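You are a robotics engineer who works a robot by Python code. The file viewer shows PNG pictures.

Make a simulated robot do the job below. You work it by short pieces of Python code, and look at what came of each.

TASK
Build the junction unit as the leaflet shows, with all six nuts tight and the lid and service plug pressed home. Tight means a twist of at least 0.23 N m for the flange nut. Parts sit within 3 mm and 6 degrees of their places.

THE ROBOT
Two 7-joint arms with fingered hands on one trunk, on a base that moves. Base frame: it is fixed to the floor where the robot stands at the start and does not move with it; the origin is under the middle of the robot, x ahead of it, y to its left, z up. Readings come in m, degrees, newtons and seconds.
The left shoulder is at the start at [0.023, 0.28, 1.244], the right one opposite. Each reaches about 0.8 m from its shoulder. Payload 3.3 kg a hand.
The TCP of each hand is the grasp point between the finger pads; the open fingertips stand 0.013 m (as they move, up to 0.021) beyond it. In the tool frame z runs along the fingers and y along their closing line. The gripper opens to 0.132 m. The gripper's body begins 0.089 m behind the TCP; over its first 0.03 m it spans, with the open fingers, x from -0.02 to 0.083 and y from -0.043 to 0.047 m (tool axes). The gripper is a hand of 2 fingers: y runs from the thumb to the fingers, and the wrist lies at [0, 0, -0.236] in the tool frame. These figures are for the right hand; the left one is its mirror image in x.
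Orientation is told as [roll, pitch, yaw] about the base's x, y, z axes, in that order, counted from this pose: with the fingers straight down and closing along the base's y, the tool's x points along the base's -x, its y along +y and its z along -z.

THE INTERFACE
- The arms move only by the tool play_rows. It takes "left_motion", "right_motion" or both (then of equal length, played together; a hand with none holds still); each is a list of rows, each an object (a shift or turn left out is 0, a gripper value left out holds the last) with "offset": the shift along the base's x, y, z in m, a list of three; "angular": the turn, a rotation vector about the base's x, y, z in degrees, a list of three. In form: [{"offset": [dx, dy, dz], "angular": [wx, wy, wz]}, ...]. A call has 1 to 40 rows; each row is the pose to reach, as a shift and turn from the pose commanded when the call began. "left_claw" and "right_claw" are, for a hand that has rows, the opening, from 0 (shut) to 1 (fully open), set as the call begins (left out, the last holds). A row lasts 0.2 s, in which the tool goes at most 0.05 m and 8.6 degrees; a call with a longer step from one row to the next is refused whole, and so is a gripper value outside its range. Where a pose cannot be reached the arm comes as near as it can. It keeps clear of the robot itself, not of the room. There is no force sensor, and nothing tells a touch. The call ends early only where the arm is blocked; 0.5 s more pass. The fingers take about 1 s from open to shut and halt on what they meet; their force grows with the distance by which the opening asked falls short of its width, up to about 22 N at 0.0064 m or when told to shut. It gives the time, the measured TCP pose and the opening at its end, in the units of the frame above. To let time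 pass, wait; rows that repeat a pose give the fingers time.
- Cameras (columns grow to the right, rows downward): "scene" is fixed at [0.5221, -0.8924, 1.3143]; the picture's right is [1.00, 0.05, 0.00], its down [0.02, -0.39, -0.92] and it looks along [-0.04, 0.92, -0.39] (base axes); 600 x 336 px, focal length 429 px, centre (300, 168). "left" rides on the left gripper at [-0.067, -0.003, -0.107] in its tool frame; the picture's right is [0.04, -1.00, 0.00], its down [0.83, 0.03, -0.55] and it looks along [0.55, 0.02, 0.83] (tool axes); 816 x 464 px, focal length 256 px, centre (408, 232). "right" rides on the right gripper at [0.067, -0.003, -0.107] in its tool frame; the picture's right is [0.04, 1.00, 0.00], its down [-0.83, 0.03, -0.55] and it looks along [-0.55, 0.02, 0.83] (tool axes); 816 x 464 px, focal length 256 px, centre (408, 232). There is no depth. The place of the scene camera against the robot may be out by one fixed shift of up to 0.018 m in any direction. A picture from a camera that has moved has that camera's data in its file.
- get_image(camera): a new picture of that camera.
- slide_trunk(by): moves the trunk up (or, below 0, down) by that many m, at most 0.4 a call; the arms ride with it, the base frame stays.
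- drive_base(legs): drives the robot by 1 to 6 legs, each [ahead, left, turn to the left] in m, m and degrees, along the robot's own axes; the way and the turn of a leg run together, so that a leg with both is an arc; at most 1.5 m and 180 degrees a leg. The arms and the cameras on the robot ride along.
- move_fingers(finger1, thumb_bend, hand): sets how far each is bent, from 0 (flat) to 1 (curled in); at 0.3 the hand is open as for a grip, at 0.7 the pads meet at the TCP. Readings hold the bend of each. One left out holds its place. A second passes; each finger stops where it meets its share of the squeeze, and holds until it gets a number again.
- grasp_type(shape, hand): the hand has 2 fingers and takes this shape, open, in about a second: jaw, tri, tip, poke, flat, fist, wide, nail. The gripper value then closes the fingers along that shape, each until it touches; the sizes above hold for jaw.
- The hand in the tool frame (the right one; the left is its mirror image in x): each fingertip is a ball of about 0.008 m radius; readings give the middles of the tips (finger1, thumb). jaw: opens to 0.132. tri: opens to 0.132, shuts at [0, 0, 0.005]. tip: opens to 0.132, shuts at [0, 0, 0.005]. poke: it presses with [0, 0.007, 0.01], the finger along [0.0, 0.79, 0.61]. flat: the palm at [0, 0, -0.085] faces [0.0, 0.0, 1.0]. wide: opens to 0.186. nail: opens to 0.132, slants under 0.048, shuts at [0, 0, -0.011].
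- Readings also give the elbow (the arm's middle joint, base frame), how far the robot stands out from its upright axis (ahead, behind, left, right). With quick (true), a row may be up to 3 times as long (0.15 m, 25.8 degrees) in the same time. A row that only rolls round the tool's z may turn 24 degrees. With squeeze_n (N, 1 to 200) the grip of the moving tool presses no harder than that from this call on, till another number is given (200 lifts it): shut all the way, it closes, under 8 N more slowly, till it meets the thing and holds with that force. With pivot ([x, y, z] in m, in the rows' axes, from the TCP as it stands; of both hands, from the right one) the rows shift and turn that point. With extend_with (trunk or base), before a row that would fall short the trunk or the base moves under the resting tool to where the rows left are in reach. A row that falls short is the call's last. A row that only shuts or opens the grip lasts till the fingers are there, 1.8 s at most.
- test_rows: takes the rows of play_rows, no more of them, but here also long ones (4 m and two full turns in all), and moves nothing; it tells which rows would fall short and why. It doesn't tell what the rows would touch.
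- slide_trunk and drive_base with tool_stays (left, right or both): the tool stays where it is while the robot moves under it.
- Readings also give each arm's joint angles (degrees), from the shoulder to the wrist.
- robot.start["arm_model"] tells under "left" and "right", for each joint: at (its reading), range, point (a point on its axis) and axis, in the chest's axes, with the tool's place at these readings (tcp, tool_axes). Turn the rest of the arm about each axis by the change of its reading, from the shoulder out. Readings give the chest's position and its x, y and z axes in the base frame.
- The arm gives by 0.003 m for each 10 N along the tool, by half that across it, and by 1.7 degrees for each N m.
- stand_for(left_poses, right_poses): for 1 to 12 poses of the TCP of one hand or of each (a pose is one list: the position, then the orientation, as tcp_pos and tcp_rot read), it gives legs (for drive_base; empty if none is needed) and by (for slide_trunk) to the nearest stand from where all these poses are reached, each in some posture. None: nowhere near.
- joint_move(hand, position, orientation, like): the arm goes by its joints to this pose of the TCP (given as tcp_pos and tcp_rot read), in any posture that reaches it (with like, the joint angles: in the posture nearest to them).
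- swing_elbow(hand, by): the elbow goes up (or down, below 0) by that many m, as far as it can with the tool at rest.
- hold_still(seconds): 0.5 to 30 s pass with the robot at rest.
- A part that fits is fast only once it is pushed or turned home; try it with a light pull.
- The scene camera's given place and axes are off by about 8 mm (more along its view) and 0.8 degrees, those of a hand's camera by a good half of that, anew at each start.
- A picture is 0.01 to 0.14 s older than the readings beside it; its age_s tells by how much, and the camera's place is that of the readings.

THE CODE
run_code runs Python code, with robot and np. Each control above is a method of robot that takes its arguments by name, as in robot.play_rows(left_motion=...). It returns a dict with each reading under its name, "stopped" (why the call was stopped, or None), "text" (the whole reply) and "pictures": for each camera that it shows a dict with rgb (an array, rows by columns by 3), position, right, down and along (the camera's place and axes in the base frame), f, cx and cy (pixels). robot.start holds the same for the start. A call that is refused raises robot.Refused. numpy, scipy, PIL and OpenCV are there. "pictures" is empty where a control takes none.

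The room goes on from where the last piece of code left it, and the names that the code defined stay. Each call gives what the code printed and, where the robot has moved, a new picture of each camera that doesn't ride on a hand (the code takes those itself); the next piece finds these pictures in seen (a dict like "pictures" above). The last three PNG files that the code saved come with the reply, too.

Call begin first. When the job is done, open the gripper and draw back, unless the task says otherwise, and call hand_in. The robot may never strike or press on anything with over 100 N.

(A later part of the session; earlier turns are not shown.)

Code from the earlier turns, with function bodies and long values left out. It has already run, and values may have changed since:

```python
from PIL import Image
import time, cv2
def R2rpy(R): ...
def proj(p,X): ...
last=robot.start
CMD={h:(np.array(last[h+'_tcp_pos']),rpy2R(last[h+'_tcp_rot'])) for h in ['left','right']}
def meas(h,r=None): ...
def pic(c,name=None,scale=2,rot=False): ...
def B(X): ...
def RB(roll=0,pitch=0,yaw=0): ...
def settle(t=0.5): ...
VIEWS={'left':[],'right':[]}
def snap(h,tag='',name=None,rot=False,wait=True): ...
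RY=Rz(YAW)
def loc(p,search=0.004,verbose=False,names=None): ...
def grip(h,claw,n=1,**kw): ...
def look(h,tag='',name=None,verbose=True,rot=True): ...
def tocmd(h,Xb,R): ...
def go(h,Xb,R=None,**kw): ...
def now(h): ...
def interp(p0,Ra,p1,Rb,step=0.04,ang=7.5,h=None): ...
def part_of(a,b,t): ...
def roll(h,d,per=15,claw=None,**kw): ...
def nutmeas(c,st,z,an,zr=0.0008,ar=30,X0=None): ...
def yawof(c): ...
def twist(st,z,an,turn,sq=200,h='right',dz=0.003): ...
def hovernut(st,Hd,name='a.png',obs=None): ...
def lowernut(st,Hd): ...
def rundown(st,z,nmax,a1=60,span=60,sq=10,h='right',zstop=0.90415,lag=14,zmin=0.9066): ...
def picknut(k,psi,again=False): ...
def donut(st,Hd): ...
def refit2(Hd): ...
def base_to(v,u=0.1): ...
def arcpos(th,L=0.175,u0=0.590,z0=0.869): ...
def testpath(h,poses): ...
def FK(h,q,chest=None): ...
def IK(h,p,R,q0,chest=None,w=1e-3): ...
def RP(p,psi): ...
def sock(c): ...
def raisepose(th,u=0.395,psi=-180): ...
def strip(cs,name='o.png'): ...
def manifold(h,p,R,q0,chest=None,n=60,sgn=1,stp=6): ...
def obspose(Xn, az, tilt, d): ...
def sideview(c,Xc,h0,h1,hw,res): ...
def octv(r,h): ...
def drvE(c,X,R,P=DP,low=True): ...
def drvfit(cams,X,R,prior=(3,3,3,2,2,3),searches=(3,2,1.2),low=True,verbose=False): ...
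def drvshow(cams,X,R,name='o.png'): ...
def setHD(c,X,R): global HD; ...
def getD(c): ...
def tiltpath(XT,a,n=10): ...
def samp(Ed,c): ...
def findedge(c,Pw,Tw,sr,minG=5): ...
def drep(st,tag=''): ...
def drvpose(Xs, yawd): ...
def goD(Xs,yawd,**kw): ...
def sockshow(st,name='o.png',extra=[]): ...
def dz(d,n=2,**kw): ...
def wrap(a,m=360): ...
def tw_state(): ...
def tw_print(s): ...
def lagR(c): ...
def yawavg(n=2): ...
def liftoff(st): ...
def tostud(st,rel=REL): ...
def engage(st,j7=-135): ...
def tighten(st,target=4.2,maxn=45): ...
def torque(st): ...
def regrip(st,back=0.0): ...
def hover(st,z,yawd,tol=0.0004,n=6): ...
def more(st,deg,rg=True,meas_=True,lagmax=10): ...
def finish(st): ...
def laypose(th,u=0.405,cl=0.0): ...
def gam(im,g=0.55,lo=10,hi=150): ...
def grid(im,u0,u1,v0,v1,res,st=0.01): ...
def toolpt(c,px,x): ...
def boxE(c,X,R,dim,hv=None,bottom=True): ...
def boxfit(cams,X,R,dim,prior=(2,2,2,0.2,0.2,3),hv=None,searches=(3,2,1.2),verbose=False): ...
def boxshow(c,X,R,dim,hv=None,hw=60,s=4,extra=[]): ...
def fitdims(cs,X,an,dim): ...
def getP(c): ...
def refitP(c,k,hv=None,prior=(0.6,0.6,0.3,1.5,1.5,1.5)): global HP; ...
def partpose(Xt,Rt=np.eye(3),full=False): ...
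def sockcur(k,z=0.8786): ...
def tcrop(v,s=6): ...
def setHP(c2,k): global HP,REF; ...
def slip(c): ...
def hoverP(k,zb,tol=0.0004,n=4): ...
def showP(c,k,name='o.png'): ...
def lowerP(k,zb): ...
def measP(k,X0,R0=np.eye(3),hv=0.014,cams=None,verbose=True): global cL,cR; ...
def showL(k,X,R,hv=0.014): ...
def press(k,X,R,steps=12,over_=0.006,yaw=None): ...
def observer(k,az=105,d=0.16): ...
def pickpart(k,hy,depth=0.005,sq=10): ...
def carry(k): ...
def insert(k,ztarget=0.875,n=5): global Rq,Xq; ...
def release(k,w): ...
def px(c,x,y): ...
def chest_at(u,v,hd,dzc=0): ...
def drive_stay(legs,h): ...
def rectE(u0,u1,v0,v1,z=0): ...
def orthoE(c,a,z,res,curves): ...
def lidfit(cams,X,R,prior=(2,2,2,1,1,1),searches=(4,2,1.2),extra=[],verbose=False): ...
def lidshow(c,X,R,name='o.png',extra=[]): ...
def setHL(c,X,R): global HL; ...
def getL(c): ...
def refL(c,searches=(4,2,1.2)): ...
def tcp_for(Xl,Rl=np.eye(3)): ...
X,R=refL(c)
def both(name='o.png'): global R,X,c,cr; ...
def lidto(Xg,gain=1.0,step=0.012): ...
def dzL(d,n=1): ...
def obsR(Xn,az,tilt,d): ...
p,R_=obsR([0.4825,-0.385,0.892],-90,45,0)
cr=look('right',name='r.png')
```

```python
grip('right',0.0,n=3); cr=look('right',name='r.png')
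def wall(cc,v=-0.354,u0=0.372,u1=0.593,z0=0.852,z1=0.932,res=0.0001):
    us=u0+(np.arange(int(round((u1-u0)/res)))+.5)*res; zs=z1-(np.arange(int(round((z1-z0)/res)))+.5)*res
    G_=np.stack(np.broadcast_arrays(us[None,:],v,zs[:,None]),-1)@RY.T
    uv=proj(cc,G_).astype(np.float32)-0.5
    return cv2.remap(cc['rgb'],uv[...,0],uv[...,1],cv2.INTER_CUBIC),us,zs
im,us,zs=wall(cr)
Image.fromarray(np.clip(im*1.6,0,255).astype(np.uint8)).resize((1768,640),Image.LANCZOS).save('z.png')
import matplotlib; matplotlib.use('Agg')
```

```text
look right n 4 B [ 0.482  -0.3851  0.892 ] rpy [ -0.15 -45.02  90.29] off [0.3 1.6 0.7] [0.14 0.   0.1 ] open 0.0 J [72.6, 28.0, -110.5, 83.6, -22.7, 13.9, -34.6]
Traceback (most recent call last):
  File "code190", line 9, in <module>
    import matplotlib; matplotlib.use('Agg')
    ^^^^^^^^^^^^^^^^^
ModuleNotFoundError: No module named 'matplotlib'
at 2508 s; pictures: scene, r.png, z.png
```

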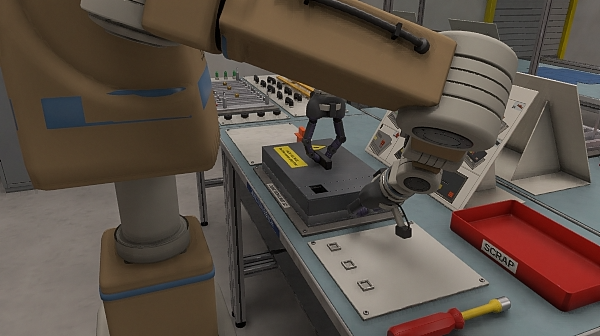

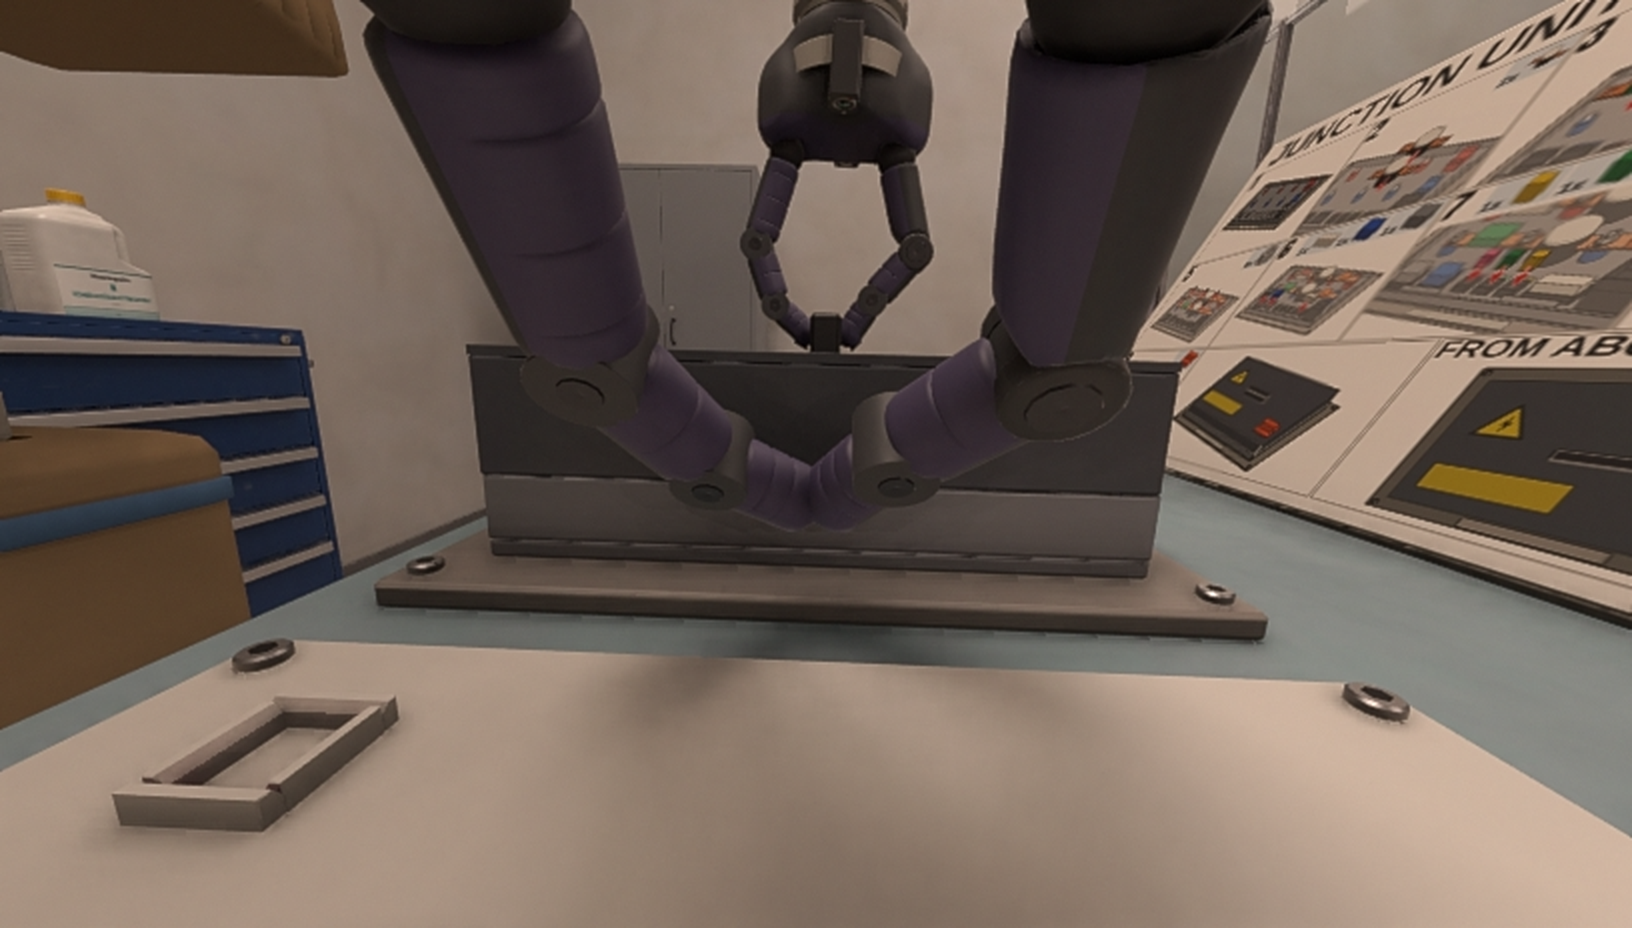

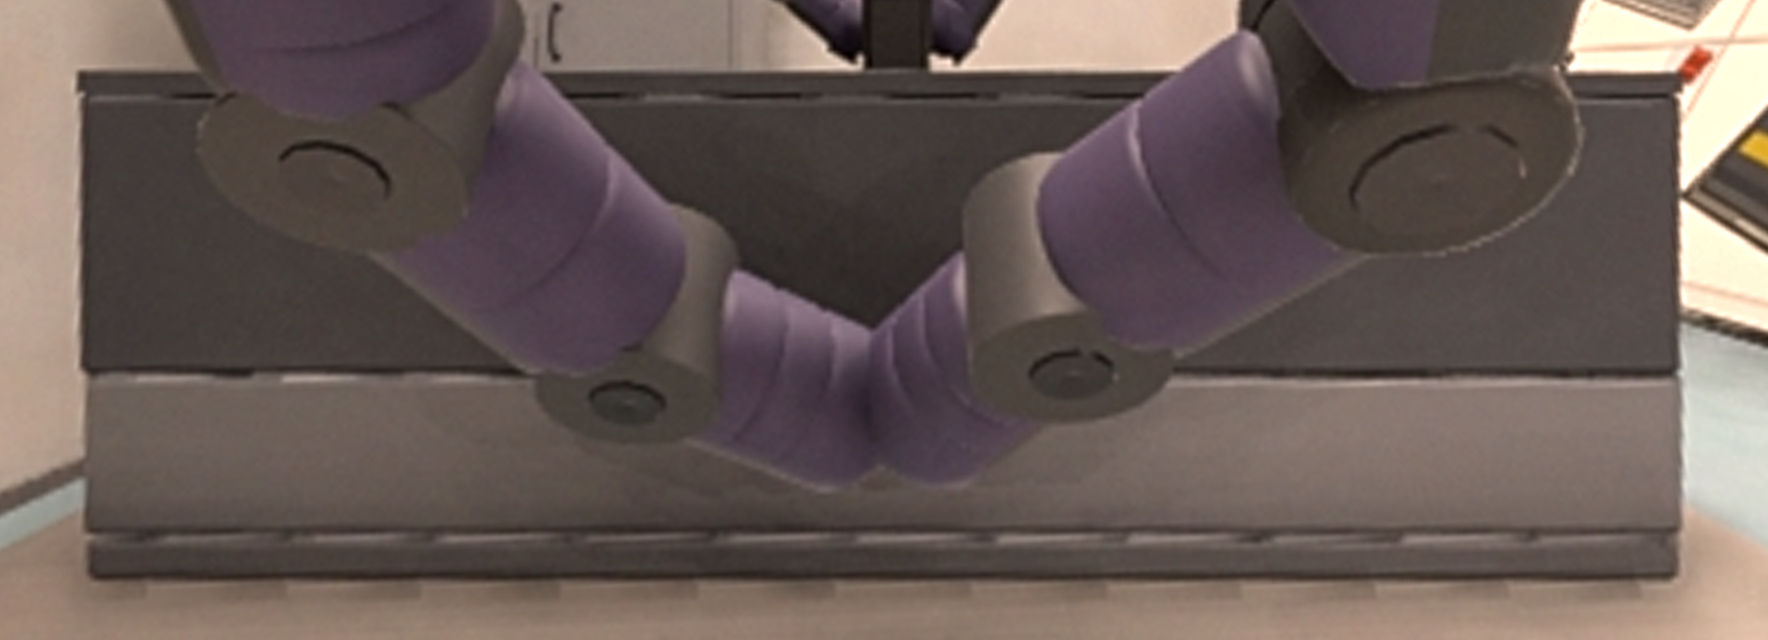

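```python
co=loc(VIEWS['right'][-2])
im,us,zs=wall(co,res=0.0001)
sel=(us>0.41)&(us<0.555)
g=im[:,sel].astype(float).mean(2)
for z0 in (0.920,0.885,0.865):
    i0=np.argmin(abs(zs-z0)); 
    for a,b in ((0,480),(480,960),(960,1440)):
        print(z0,np.round(g[i0-24:i0+25:2,a:b].mean(1)).astype(int).tolist())
raw=co['rgb'][::-1,::-1]
Image.fromarray(np.clip(np.vstack([raw[170:192,300:440],raw[232:254,300:440],raw[266:292,300:440]])*2.0,0,255).astype(np.uint8)).resize((1680,840),Image.NEAREST).save('z.png')
```

```text
0.92 [47, 45, 46, 47, 48, 49, 49, 49, 49, 48, 44, 41, 41, 45, 53, 58, 58, 55, 52, 50, 48, 47, 48, 48, 48]
0.92 [52, 49, 50, 52, 53, 54, 54, 55, 55, 53, 49, 44, 41, 45, 53, 61, 65, 64, 61, 57, 54, 53, 54, 54, 54]
0.92 [51, 48, 49, 51, 53, 54, 55, 55, 55, 54, 50, 44, 40, 42, 50, 60, 67, 66, 62, 57, 54, 53, 53, 53, 53]
0.885 [47, 47, 47, 48, 47, 45, 42, 37, 33, 34, 39, 49, 62, 74, 82, 86, 87, 84, 80, 76, 74, 72, 72, 72, 73]
0.885 [54, 54, 55, 55, 55, 54, 51, 45, 40, 36, 37, 41, 48, 58, 69, 80, 89, 93, 92, 88, 83, 81, 80, 80, 80]
0.885 [53, 54, 54, 55, 55, 54, 51, 46, 40, 35, 33, 35, 41, 52, 67, 83, 95, 100, 97, 91, 86, 83, 82, 82, 82]
0.865 [59, 58, 58, 58, 56, 52, 48, 44, 41, 43, 49, 59, 67, 70, 68, 63, 59, 57, 55, 54, 51, 49, 48, 48, 47]
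0.865 [60, 59, 59, 58, 56, 53, 49, 45, 43, 45, 51, 60, 67, 70, 68, 63, 60, 58, 57, 55, 52, 50, 48, 48, 47]
0.865 [62, 62, 62, 61, 60, 57, 52, 48, 45, 45, 48, 54, 60, 62, 61, 59, 59, 59, 60, 58, 56, 53, 51, 51, 50]
at 2508 s; pictures: z.png
```

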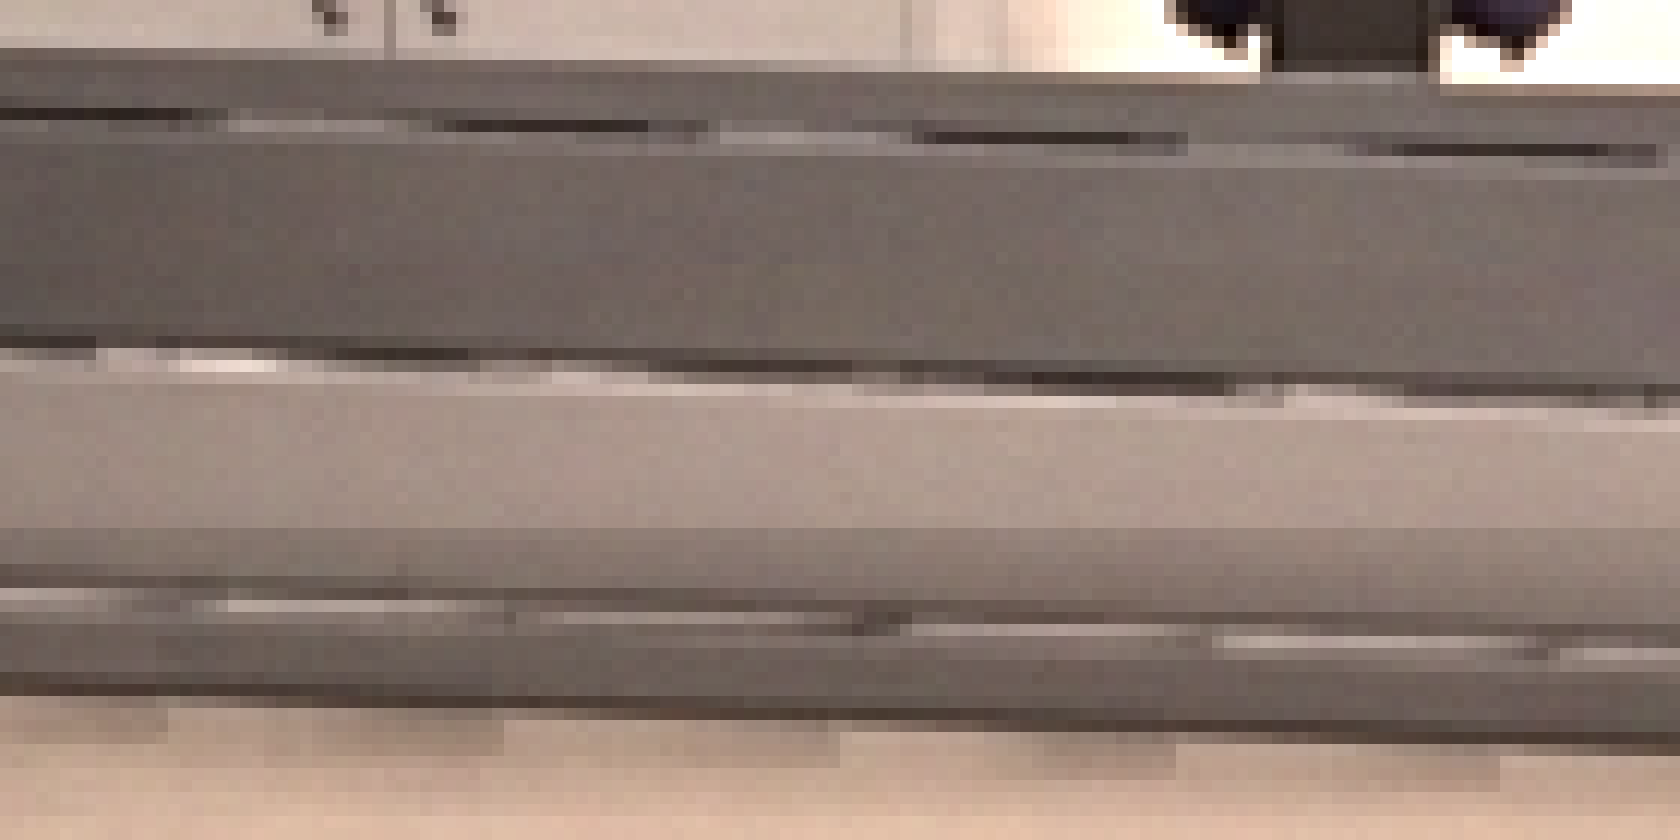

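```python
from scipy.ndimage import gaussian_filter1d
def seam(show=None):
    q=snap('right'); cc=dict(cr); cc['rgb']=q['rgb']
    im,us,zs=wall(cc); g=im.astype(float).mean(2); out=[]
    for a,b in ((0.384,0.394),(0.571,0.581)):
        pr=g[:,(us>a)&(us<b)].mean(1); d=gaussian_filter1d(pr,2,order=1)
        m=(zs>0.919)&(zs<0.930); top=zs[m][np.argmin(d[m])]
        m=(zs>0.858)&(zs<0.862); bot=zs[m][np.argmax(d[m])]
        out.append((top-bot)*1000)
    for a,b in ((0.386,0.425),(0.535,0.580)):
        pr=g[:,(us>a)&(us<b)].mean(1); m=(zs>0.882)&(zs<0.890); ps=gaussian_filter1d(pr,1.5)
        out.append((zs[m][np.argmin(ps[m])]-zs[m][np.argmax(ps[m])])*1000)
    for a,b,sg in ((0.377,0.388,-1),(0.577,0.588,1)):
        e=[]
        for z0,z1 in ((0.888,0.897),(0.874,0.882)):
            pr=g[(zs>z0)&(zs<z1)].mean(0); d=gaussian_filter1d(pr,2,order=1)*sg; m=(us>a)&(us<b); e.append(us[m][np.argmax(d[m])])
        out.append((e[0]-e[1])*1000)
    sh=(meas('left')[0][2]-CMD['left'][0][2]-0.0015)
    print('height',np.round(out[:2],2),'seam',np.round(out[2:4],2),'du',np.round(out[4:],2),'| cmd z',round(CMD['left'][0][2],4),'meas',B(meas('left')[0]),'~N',round(sh*1e4/3),'open',last['left_opening'])
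    if show: Image.fromarray(np.clip(im*1.6,0,255).astype(np.uint8)).resize((1768,640),Image.LANCZOS).save(show)
    return out,sh
seam()
for i in range(12):
    dzL(-0.002,2); o,sh=seam('z.png')
    if sh>0.0128: break
pic('right','r.png',2,rot=True);
```

```text
height [63.7 63.5] seam [1.3 1.4] du [-0.6 -0.3] | cmd z 0.9375 meas [ 0.4852 -0.1932  0.9403] ~N 4 open 0.0149
height [63.7 63.5] seam [1.3 1.4] du [-0.5 -0.2] | cmd z 0.9355 meas [ 0.4853 -0.1932  0.9399] ~N 10 open 0.015
height [63.6 63.4] seam [1.3 1.4] du [-0.6 -0.3] | cmd z 0.9335 meas [ 0.4856 -0.1933  0.9392] ~N 14 open 0.0149
height [63.5 63.4] seam [1.3 1.5] du [-0.6 -0.3] | cmd z 0.9315 meas [ 0.4856 -0.1933  0.9388] ~N 19 open 0.015
height [63.5 63.5] seam [1.3 1.4] du [-0.6 -0.3] | cmd z 0.9295 meas [ 0.4852 -0.1947  0.9382] ~N 24 open 0.0158
height [63.4 63.5] seam [1.3 1.4] du [-0.5 -0.3] | cmd z 0.9275 meas [ 0.4854 -0.1947  0.9377] ~N 29 open 0.0163
height [63.5 63.6] seam [1.3 1.4] du [-0.5 -0.3] | cmd z 0.9255 meas [ 0.4855 -0.1932  0.9369] ~N 33 open 0.0165
height [63.5 63.6] seam [1.3 1.4] du [-0.5 -0.2] | cmd z 0.9235 meas [ 0.4859 -0.1935  0.9355] ~N 35 open 0.0183
height [63.7 63.7] seam [1.3 1.4] du [-0.4 -0.3] | cmd z 0.9215 meas [ 0.4858 -0.1936  0.9351] ~N 40 open 0.0184
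height [63.7 63.6] seam [1.3 1.4] du [-0.5 -0.2] | cmd z 0.9195 meas [ 0.4873 -0.1936  0.9349] ~N 46 open 0.0194
at 2518 s; pictures: scene, z.png, r.png
```

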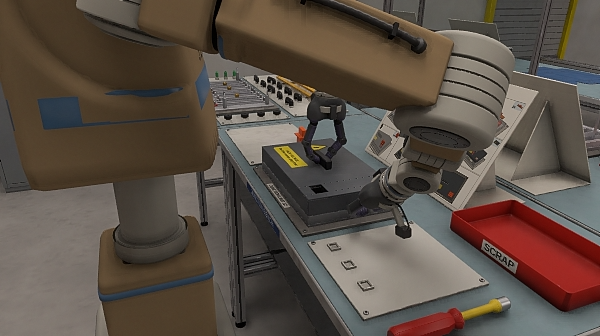

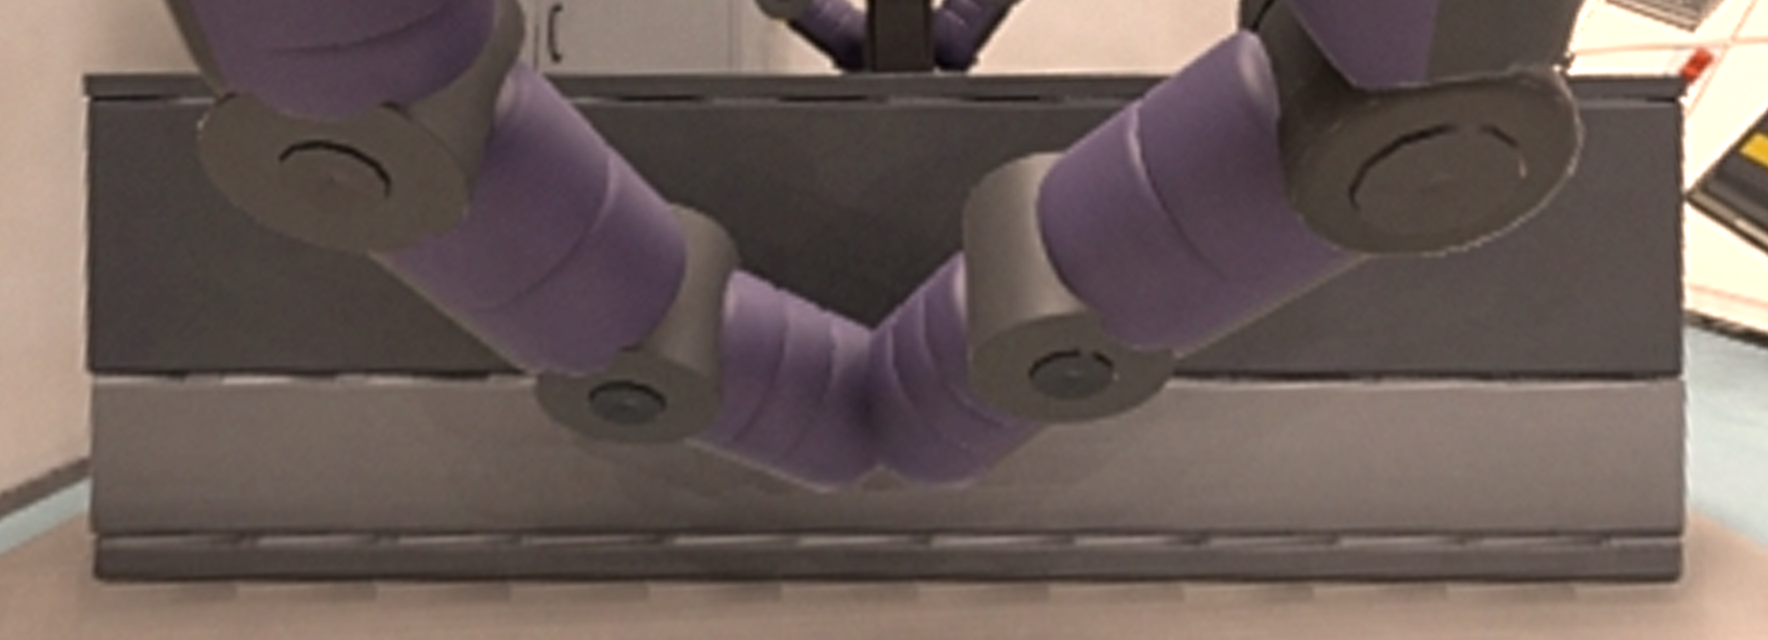

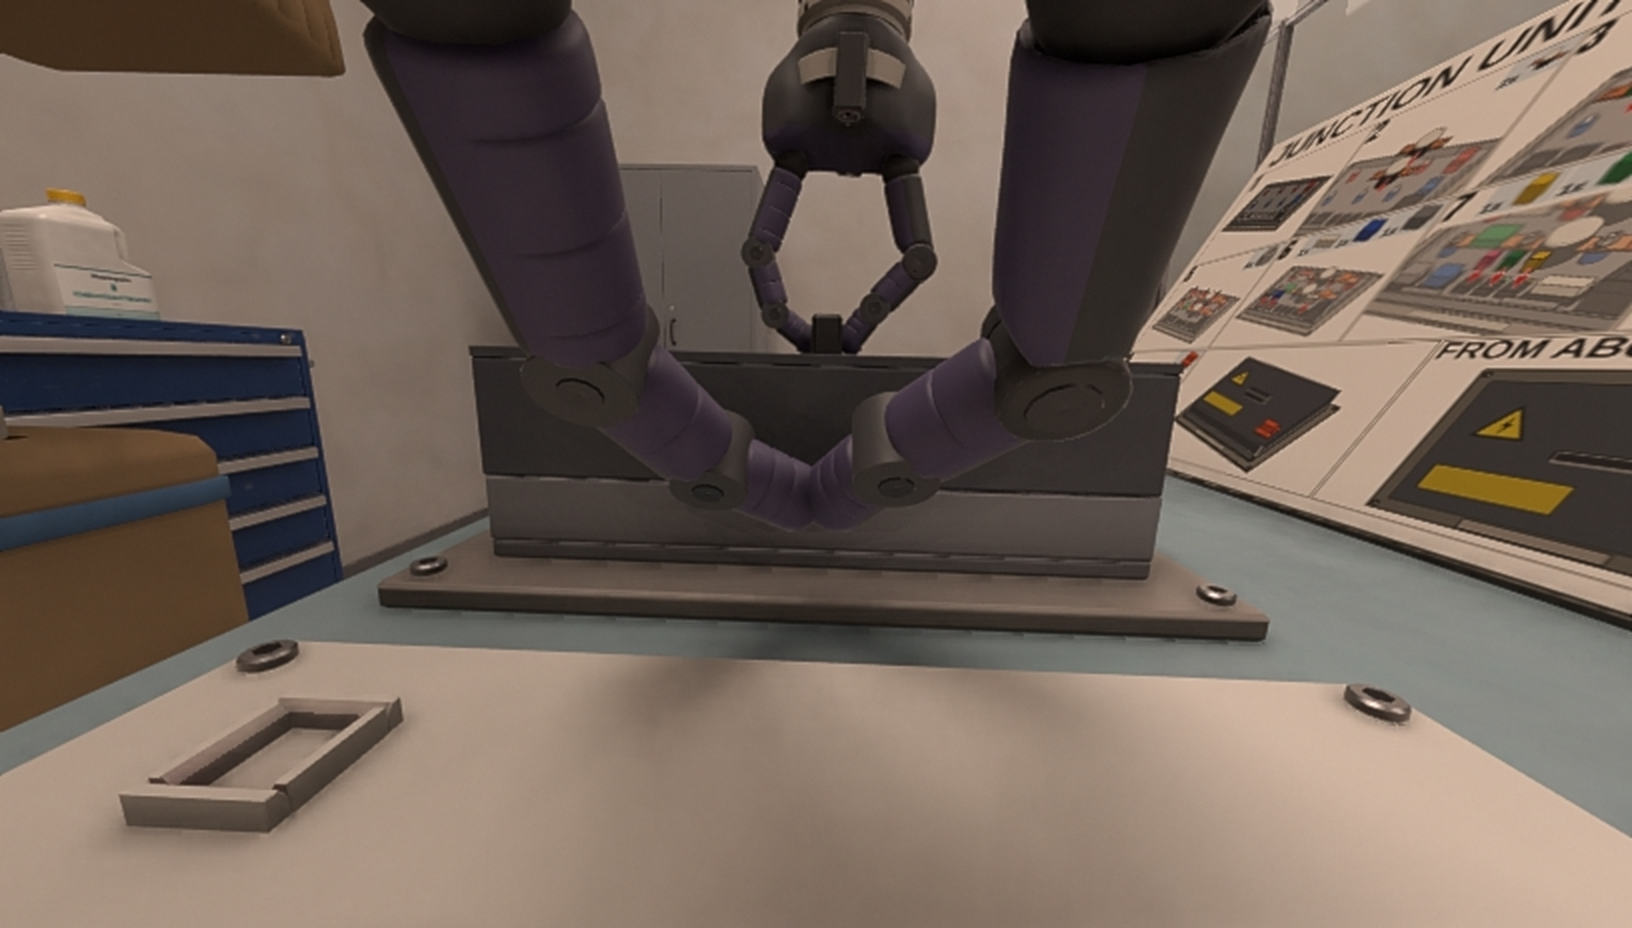

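```python
dzL(0.016,8); seam()
for i in range(10):
    dzL(0.0008); o,sh=seam('z.png')
    if max(o[:2])>64.3 or sh<-0.003: break
pic('right','r.png',2,rot=True);
```

```text
height [63.7 63.7] seam [1.3 1.6] du [-0.3 -0.3] | cmd z 0.9355 meas [ 0.485  -0.1938  0.9373] ~N 1 open 0.016
height [63.8 63.6] seam [1.3 1.7] du [-0.2 -0.4] | cmd z 0.9363 meas [ 0.4852 -0.1939  0.9374] ~N -1 open 0.0159
height [63.6 63.5] seam [1.3 1.8] du [-0.2 -0.3] | cmd z 0.9371 meas [ 0.4848 -0.1938  0.9377] ~N -3 open 0.0154
height [63.7 63.5] seam [1.3 1.7] du [-0.3 -0.3] | cmd z 0.9379 meas [ 0.4852 -0.1928  0.9395] ~N 0 open 0.0151
height [63.7 63.6] seam [1.3 1.7] du [-0.3 -0.3] | cmd z 0.9387 meas [ 0.4849 -0.1928  0.9397] ~N -2 open 0.0148
height [63.7 63.7] seam [1.3 1.7] du [-0.3 -0.3] | cmd z 0.9395 meas [ 0.4849 -0.1928  0.9397] ~N -4 open 0.0148
height [63.7 63.6] seam [1.3 1.7] du [-0.2 -0.3] | cmd z 0.9403 meas [ 0.4843 -0.1943  0.9396] ~N -7 open 0.0142
height [63.8 63.7] seam [1.3 1.8] du [-0.3 -0.3] | cmd z 0.9411 meas [ 0.4841 -0.1942  0.94  ] ~N -9 open 0.0134
height [63.8 63.7] seam [1.3 1.7] du [-0.3 -0.3] | cmd z 0.9419 meas [ 0.4841 -0.1942  0.94  ] ~N -11 open 0.0134
at 2528 s; pictures: scene, z.png, r.png
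```

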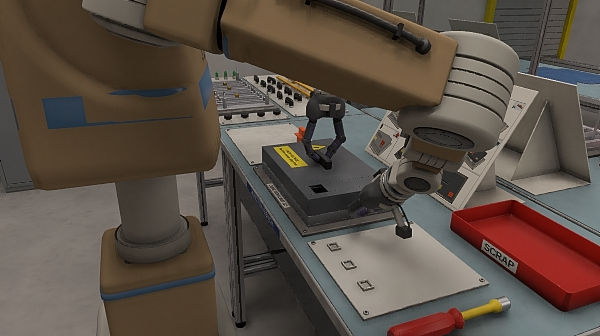

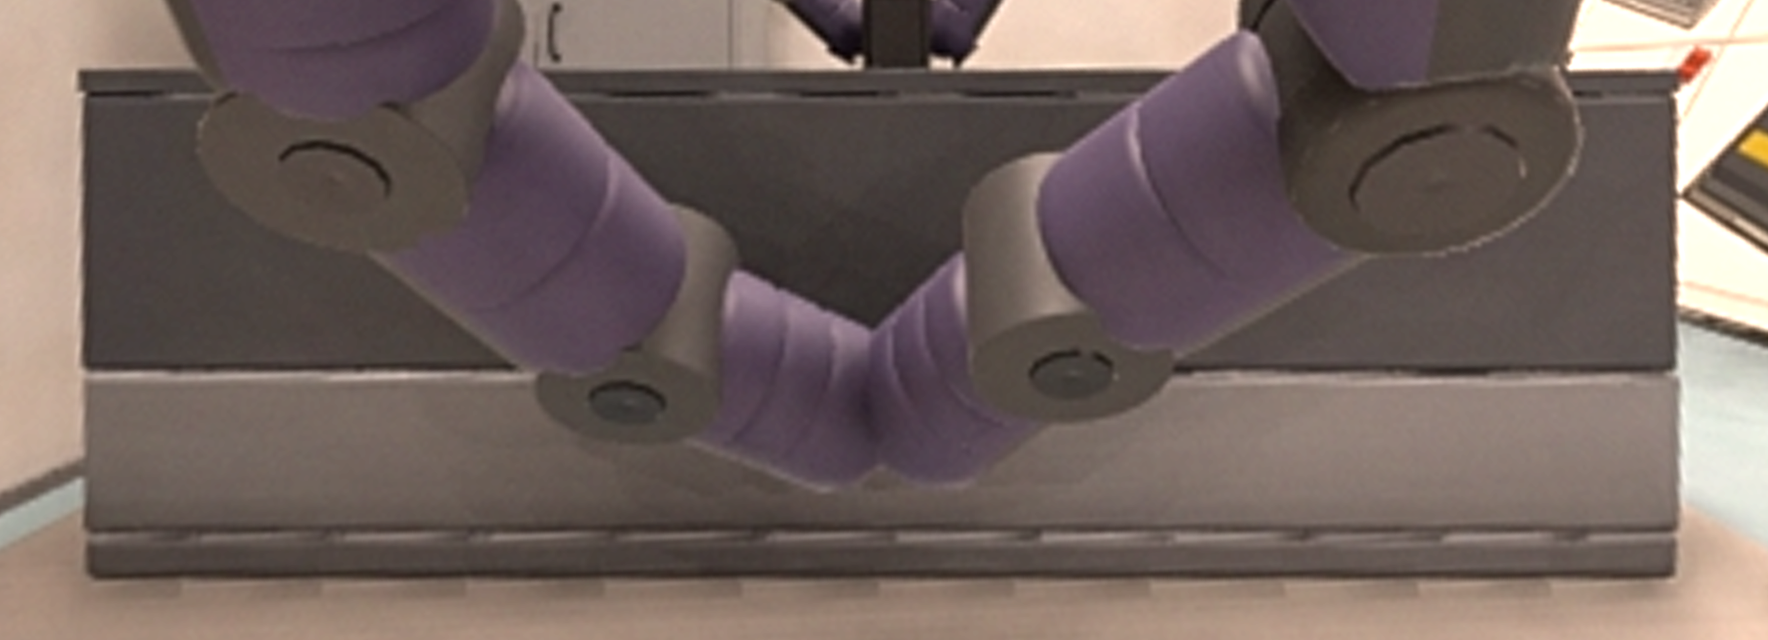

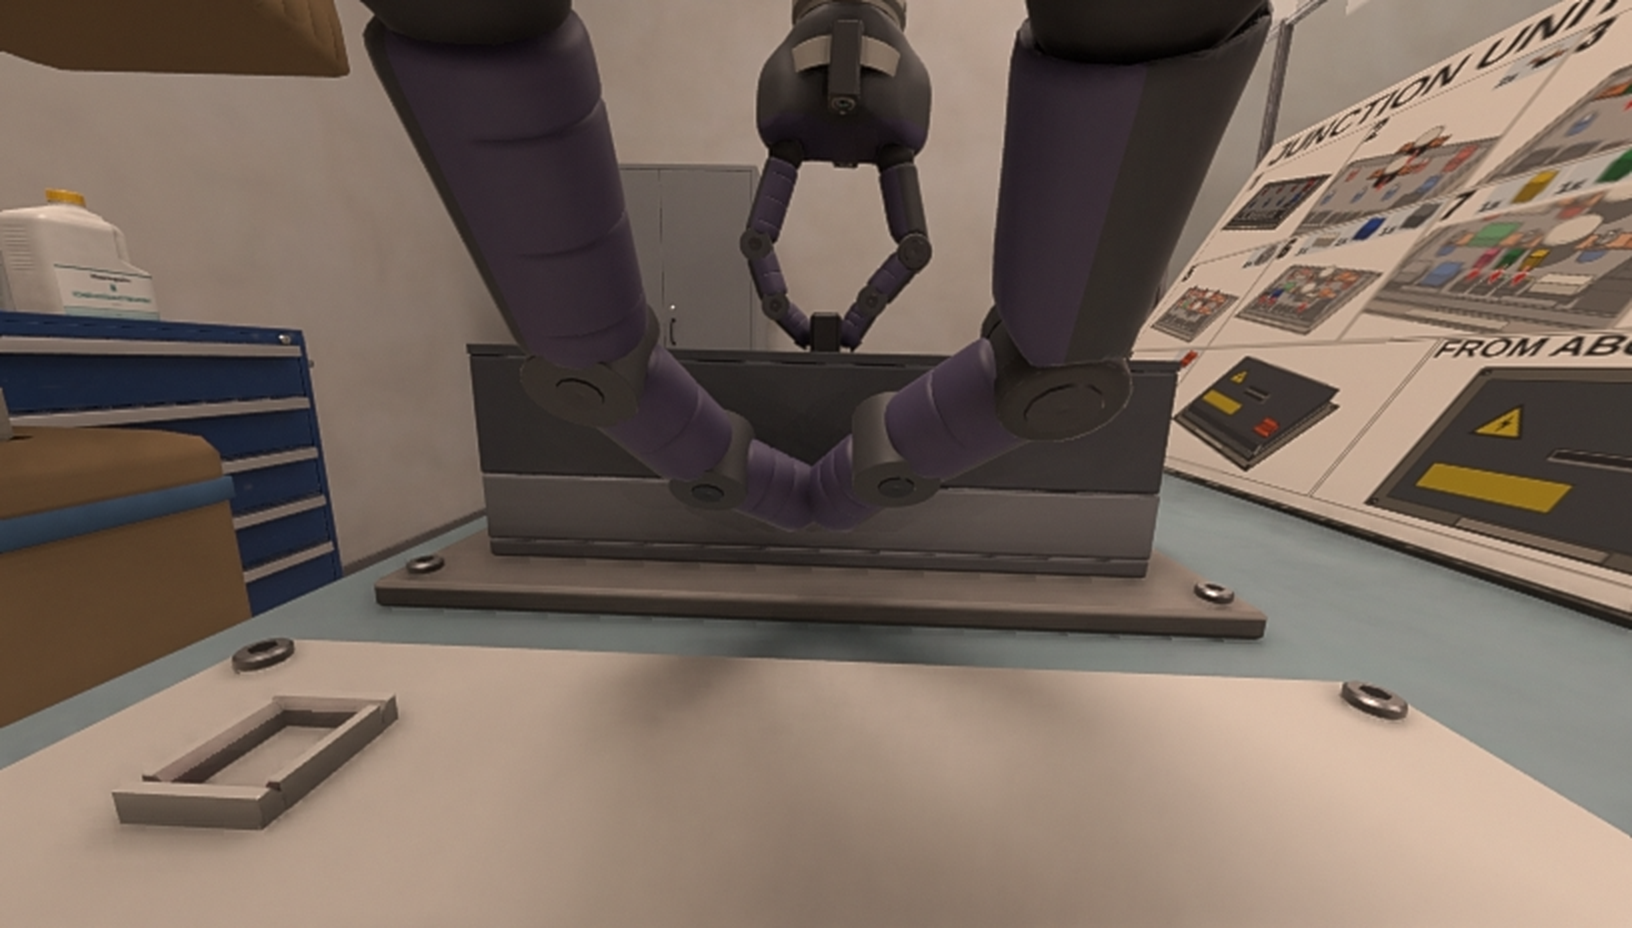

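```python
dzL(0.9255-CMD['left'][0][2],8); seam()
for i in range(4):
    dzL(-0.002,2); o,sh=seam()
    if sh>0.013: break
dzL(0.9365-CMD['left'][0][2],8); seam()
for i in range(8):
    dzL(0.001); o,sh=seam('z.png')
    if max(o[:2])>64.3 or sh<-0.0022: break
dzL(-0.003,2); seam()
grip('left',0.35,n=3); dzL(0.06,4); seam('z.png')
c=look('left',name='l.png')
```

```text
height [63.6 63.5] seam [1.3 1.7] du [-0.3 -0.3] | cmd z 0.9255 meas [ 0.4853 -0.194   0.9353] ~N 28 open 0.0178
height [63.5 63.4] seam [1.3 1.7] du [-0.2 -0.4] | cmd z 0.9235 meas [ 0.4855 -0.194   0.9348] ~N 33 open 0.0186
height [63.5 63.5] seam [1.3 1.7] du [-0.2 -0.3] | cmd z 0.9215 meas [ 0.4866 -0.1938  0.9338] ~N 36 open 0.0195
height [63.4 63.5] seam [1.3 1.7] du [-0.2 -0.4] | cmd z 0.9195 meas [ 0.4865 -0.1938  0.9336] ~N 42 open 0.0195
height [63.5 63.5] seam [1.3 1.6] du [-0.3 -0.3] | cmd z 0.9175 meas [ 0.486  -0.1937  0.9335] ~N 48 open 0.02
height [63.6 63.6] seam [1.3 1.7] du [-0.2 -0.3] | cmd z 0.9365 meas [ 0.4841 -0.1931  0.9376] ~N -1 open 0.0152
height [63.6 63.5] seam [1.3 1.7] du [-0.3 -0.3] | cmd z 0.9375 meas [ 0.4838 -0.1931  0.938 ] ~N -3 open 0.0146
height [63.7 63.7] seam [1.3 1.8] du [-0.2 -0.4] | cmd z 0.9385 meas [ 0.4851 -0.194   0.9377] ~N -8 open 0.0144
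height [63.8 63.7] seam [1.3 1.7] du [-0.2 -0.4] | cmd z 0.9355 meas [ 0.4851 -0.194   0.9371] ~N 0 open 0.0145
height [63.7 63.6] seam [1.3 1.7] du [-0.2 -0.4] | cmd z 0.9955 meas [ 0.4837 -0.1926  0.9937] ~N -11 open 0.0455
 look left n 3 B [ 0.4829 -0.1917  0.9936] rpy [ 1.86  0.1  89.72] off [-1.   4.1 -1.9] [-0.   -0.07  0.02] open 0.0455 J [102.7, 12.1, -112.9, 90.3, -69.8, 13.6, -12.6]
at 2544 s; pictures: scene, z.png, l.png
```

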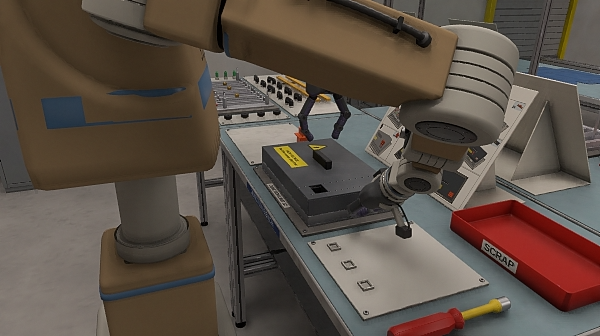

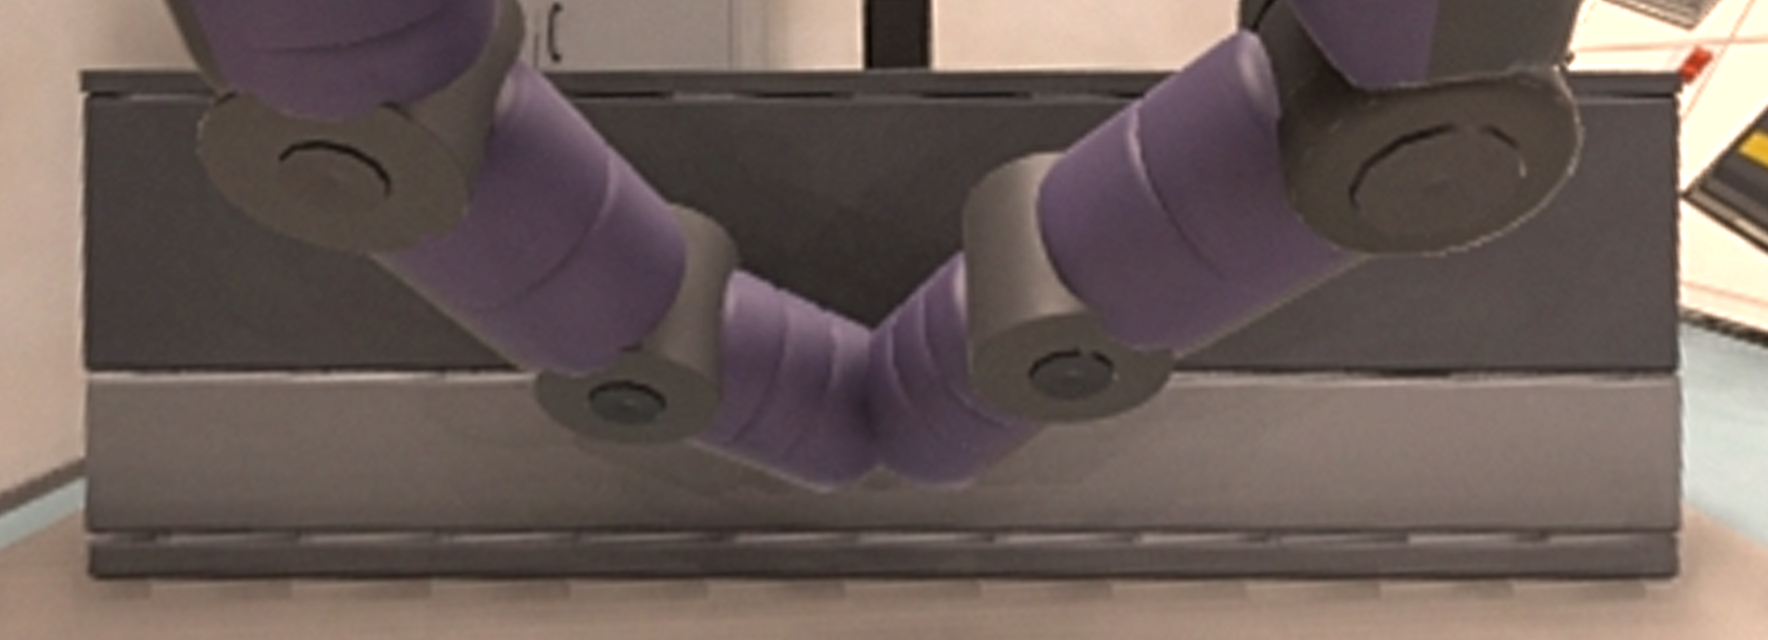

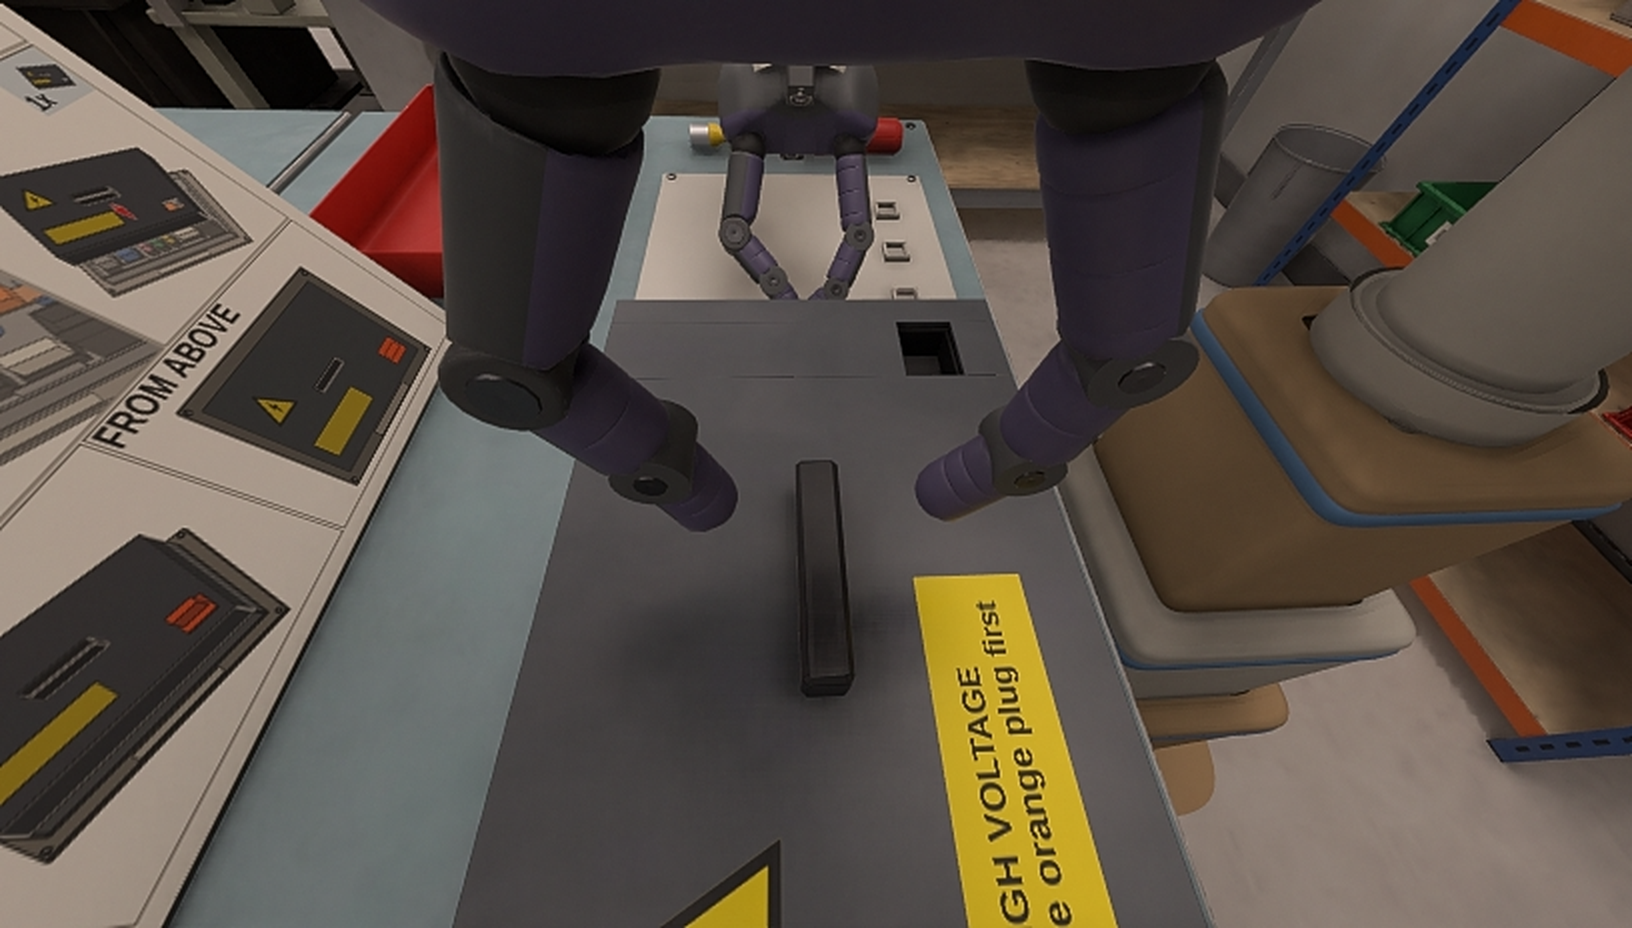

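```python
def offz(h='left'): return round((meas(h)[0][2]-CMD[h][0][2])*1000,1)
go('left',np.array([0.4825,-0.1945,0.96]),RB(0,0,90),step=0.015); c=look('left'); print(offz())
go('left',np.array([0.4825,-0.1945,0.940]),RB(0,0,90),step=0.008); c=look('left'); print(offz())
dzL(-0.002); settle(); print(offz()); dzL(0.002); settle(); print(offz())
grip('left',0.0,n=3,squeeze_n=200); c=look('left',name='l.png'); print(offz()); seam()
z0=c['true'][0][2]
for i in range(7):
    dzL(0.001); o,sh=seam('z.png'); c=look('left',verbose=False); print('   cmd +%d mm, hand rose %.1f'%(i+1,(c['true'][0][2]-z0)*1000),offz())
    if max(o[:2])>64.3 or (i+1)-(c['true'][0][2]-z0)*1000>3.6: break
```

```text
look left n 3 B [ 0.4837 -0.1948  0.961 ] rpy [-0.12  0.08 90.13] off [ 0.2  3.8 -0.8] [-0.08 -0.19  0.15] open 0.0455 J [98.6, 11.4, -114.4, 90.3, -67.1, 7.8, -11.2]
-1.2
 look left n 2 B [ 0.4825 -0.1951  0.9398] rpy [ 0.13 -0.04 89.91] off [ 0.1  3.2 -1. ] [-0.04 -0.06  0.06] open 0.0455 J [95.8, 10.7, -115.6, 88.4, -65.5, 6.0, -12.4]
-0.9
-0.3
-0.2
 look left n 2 B [ 0.4825 -0.1948  0.939 ] rpy [ 0.12 -0.02 89.93] off [ 0.2  3.6 -1.8] [-0.06 -0.07  0.08] open 0.0127 J [95.7, 10.8, -115.6, 88.5, -65.5, 5.8, -12.4]
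-1.1
height [63.8 63.7] seam [1.3 1.7] du [-0.2 -0.3] | cmd z 0.9408 meas [ 0.4815 -0.1951  0.9397] ~N -9 open 0.0127
height [63.7 63.7] seam [1.3 1.7] du [-0.3 -0.4] | cmd z 0.9418 meas [ 0.4815 -0.1951  0.9401] ~N -11 open 0.0124
   cmd +1 mm, hand rose 0.4 -1.7
height [63.9 63.9] seam [1.3 1.7] du [-0.3 -0.3] | cmd z 0.9428 meas [ 0.4821 -0.1968  0.9401] ~N -14 open 0.0119
   cmd +2 mm, hand rose 0.6 -2.7
height [63.9 63.9] seam [1.3 1.8] du [-0.3 -0.4] | cmd z 0.9438 meas [ 0.4821 -0.1968  0.9405] ~N -16 open 0.0111
   cmd +3 mm, hand rose 1.0 -3.3
height [63.9 63.8] seam [1.3 1.8] du [-0.2 -0.4] | cmd z 0.9448 meas [ 0.4826 -0.1941  0.9406] ~N -19 open 0.0112
   cmd +4 mm, hand rose 1.1 -4.2
height [66.9 66.9] seam [1.8 2.1] du [-0.6  0.3] | cmd z 0.9458 meas [ 0.4828 -0.1958  0.9447] ~N -9 open 0.0112
   cmd +5 mm, hand rose 6.0 -1.2
at 2560 s; pictures: scene, l.png, z.png
```

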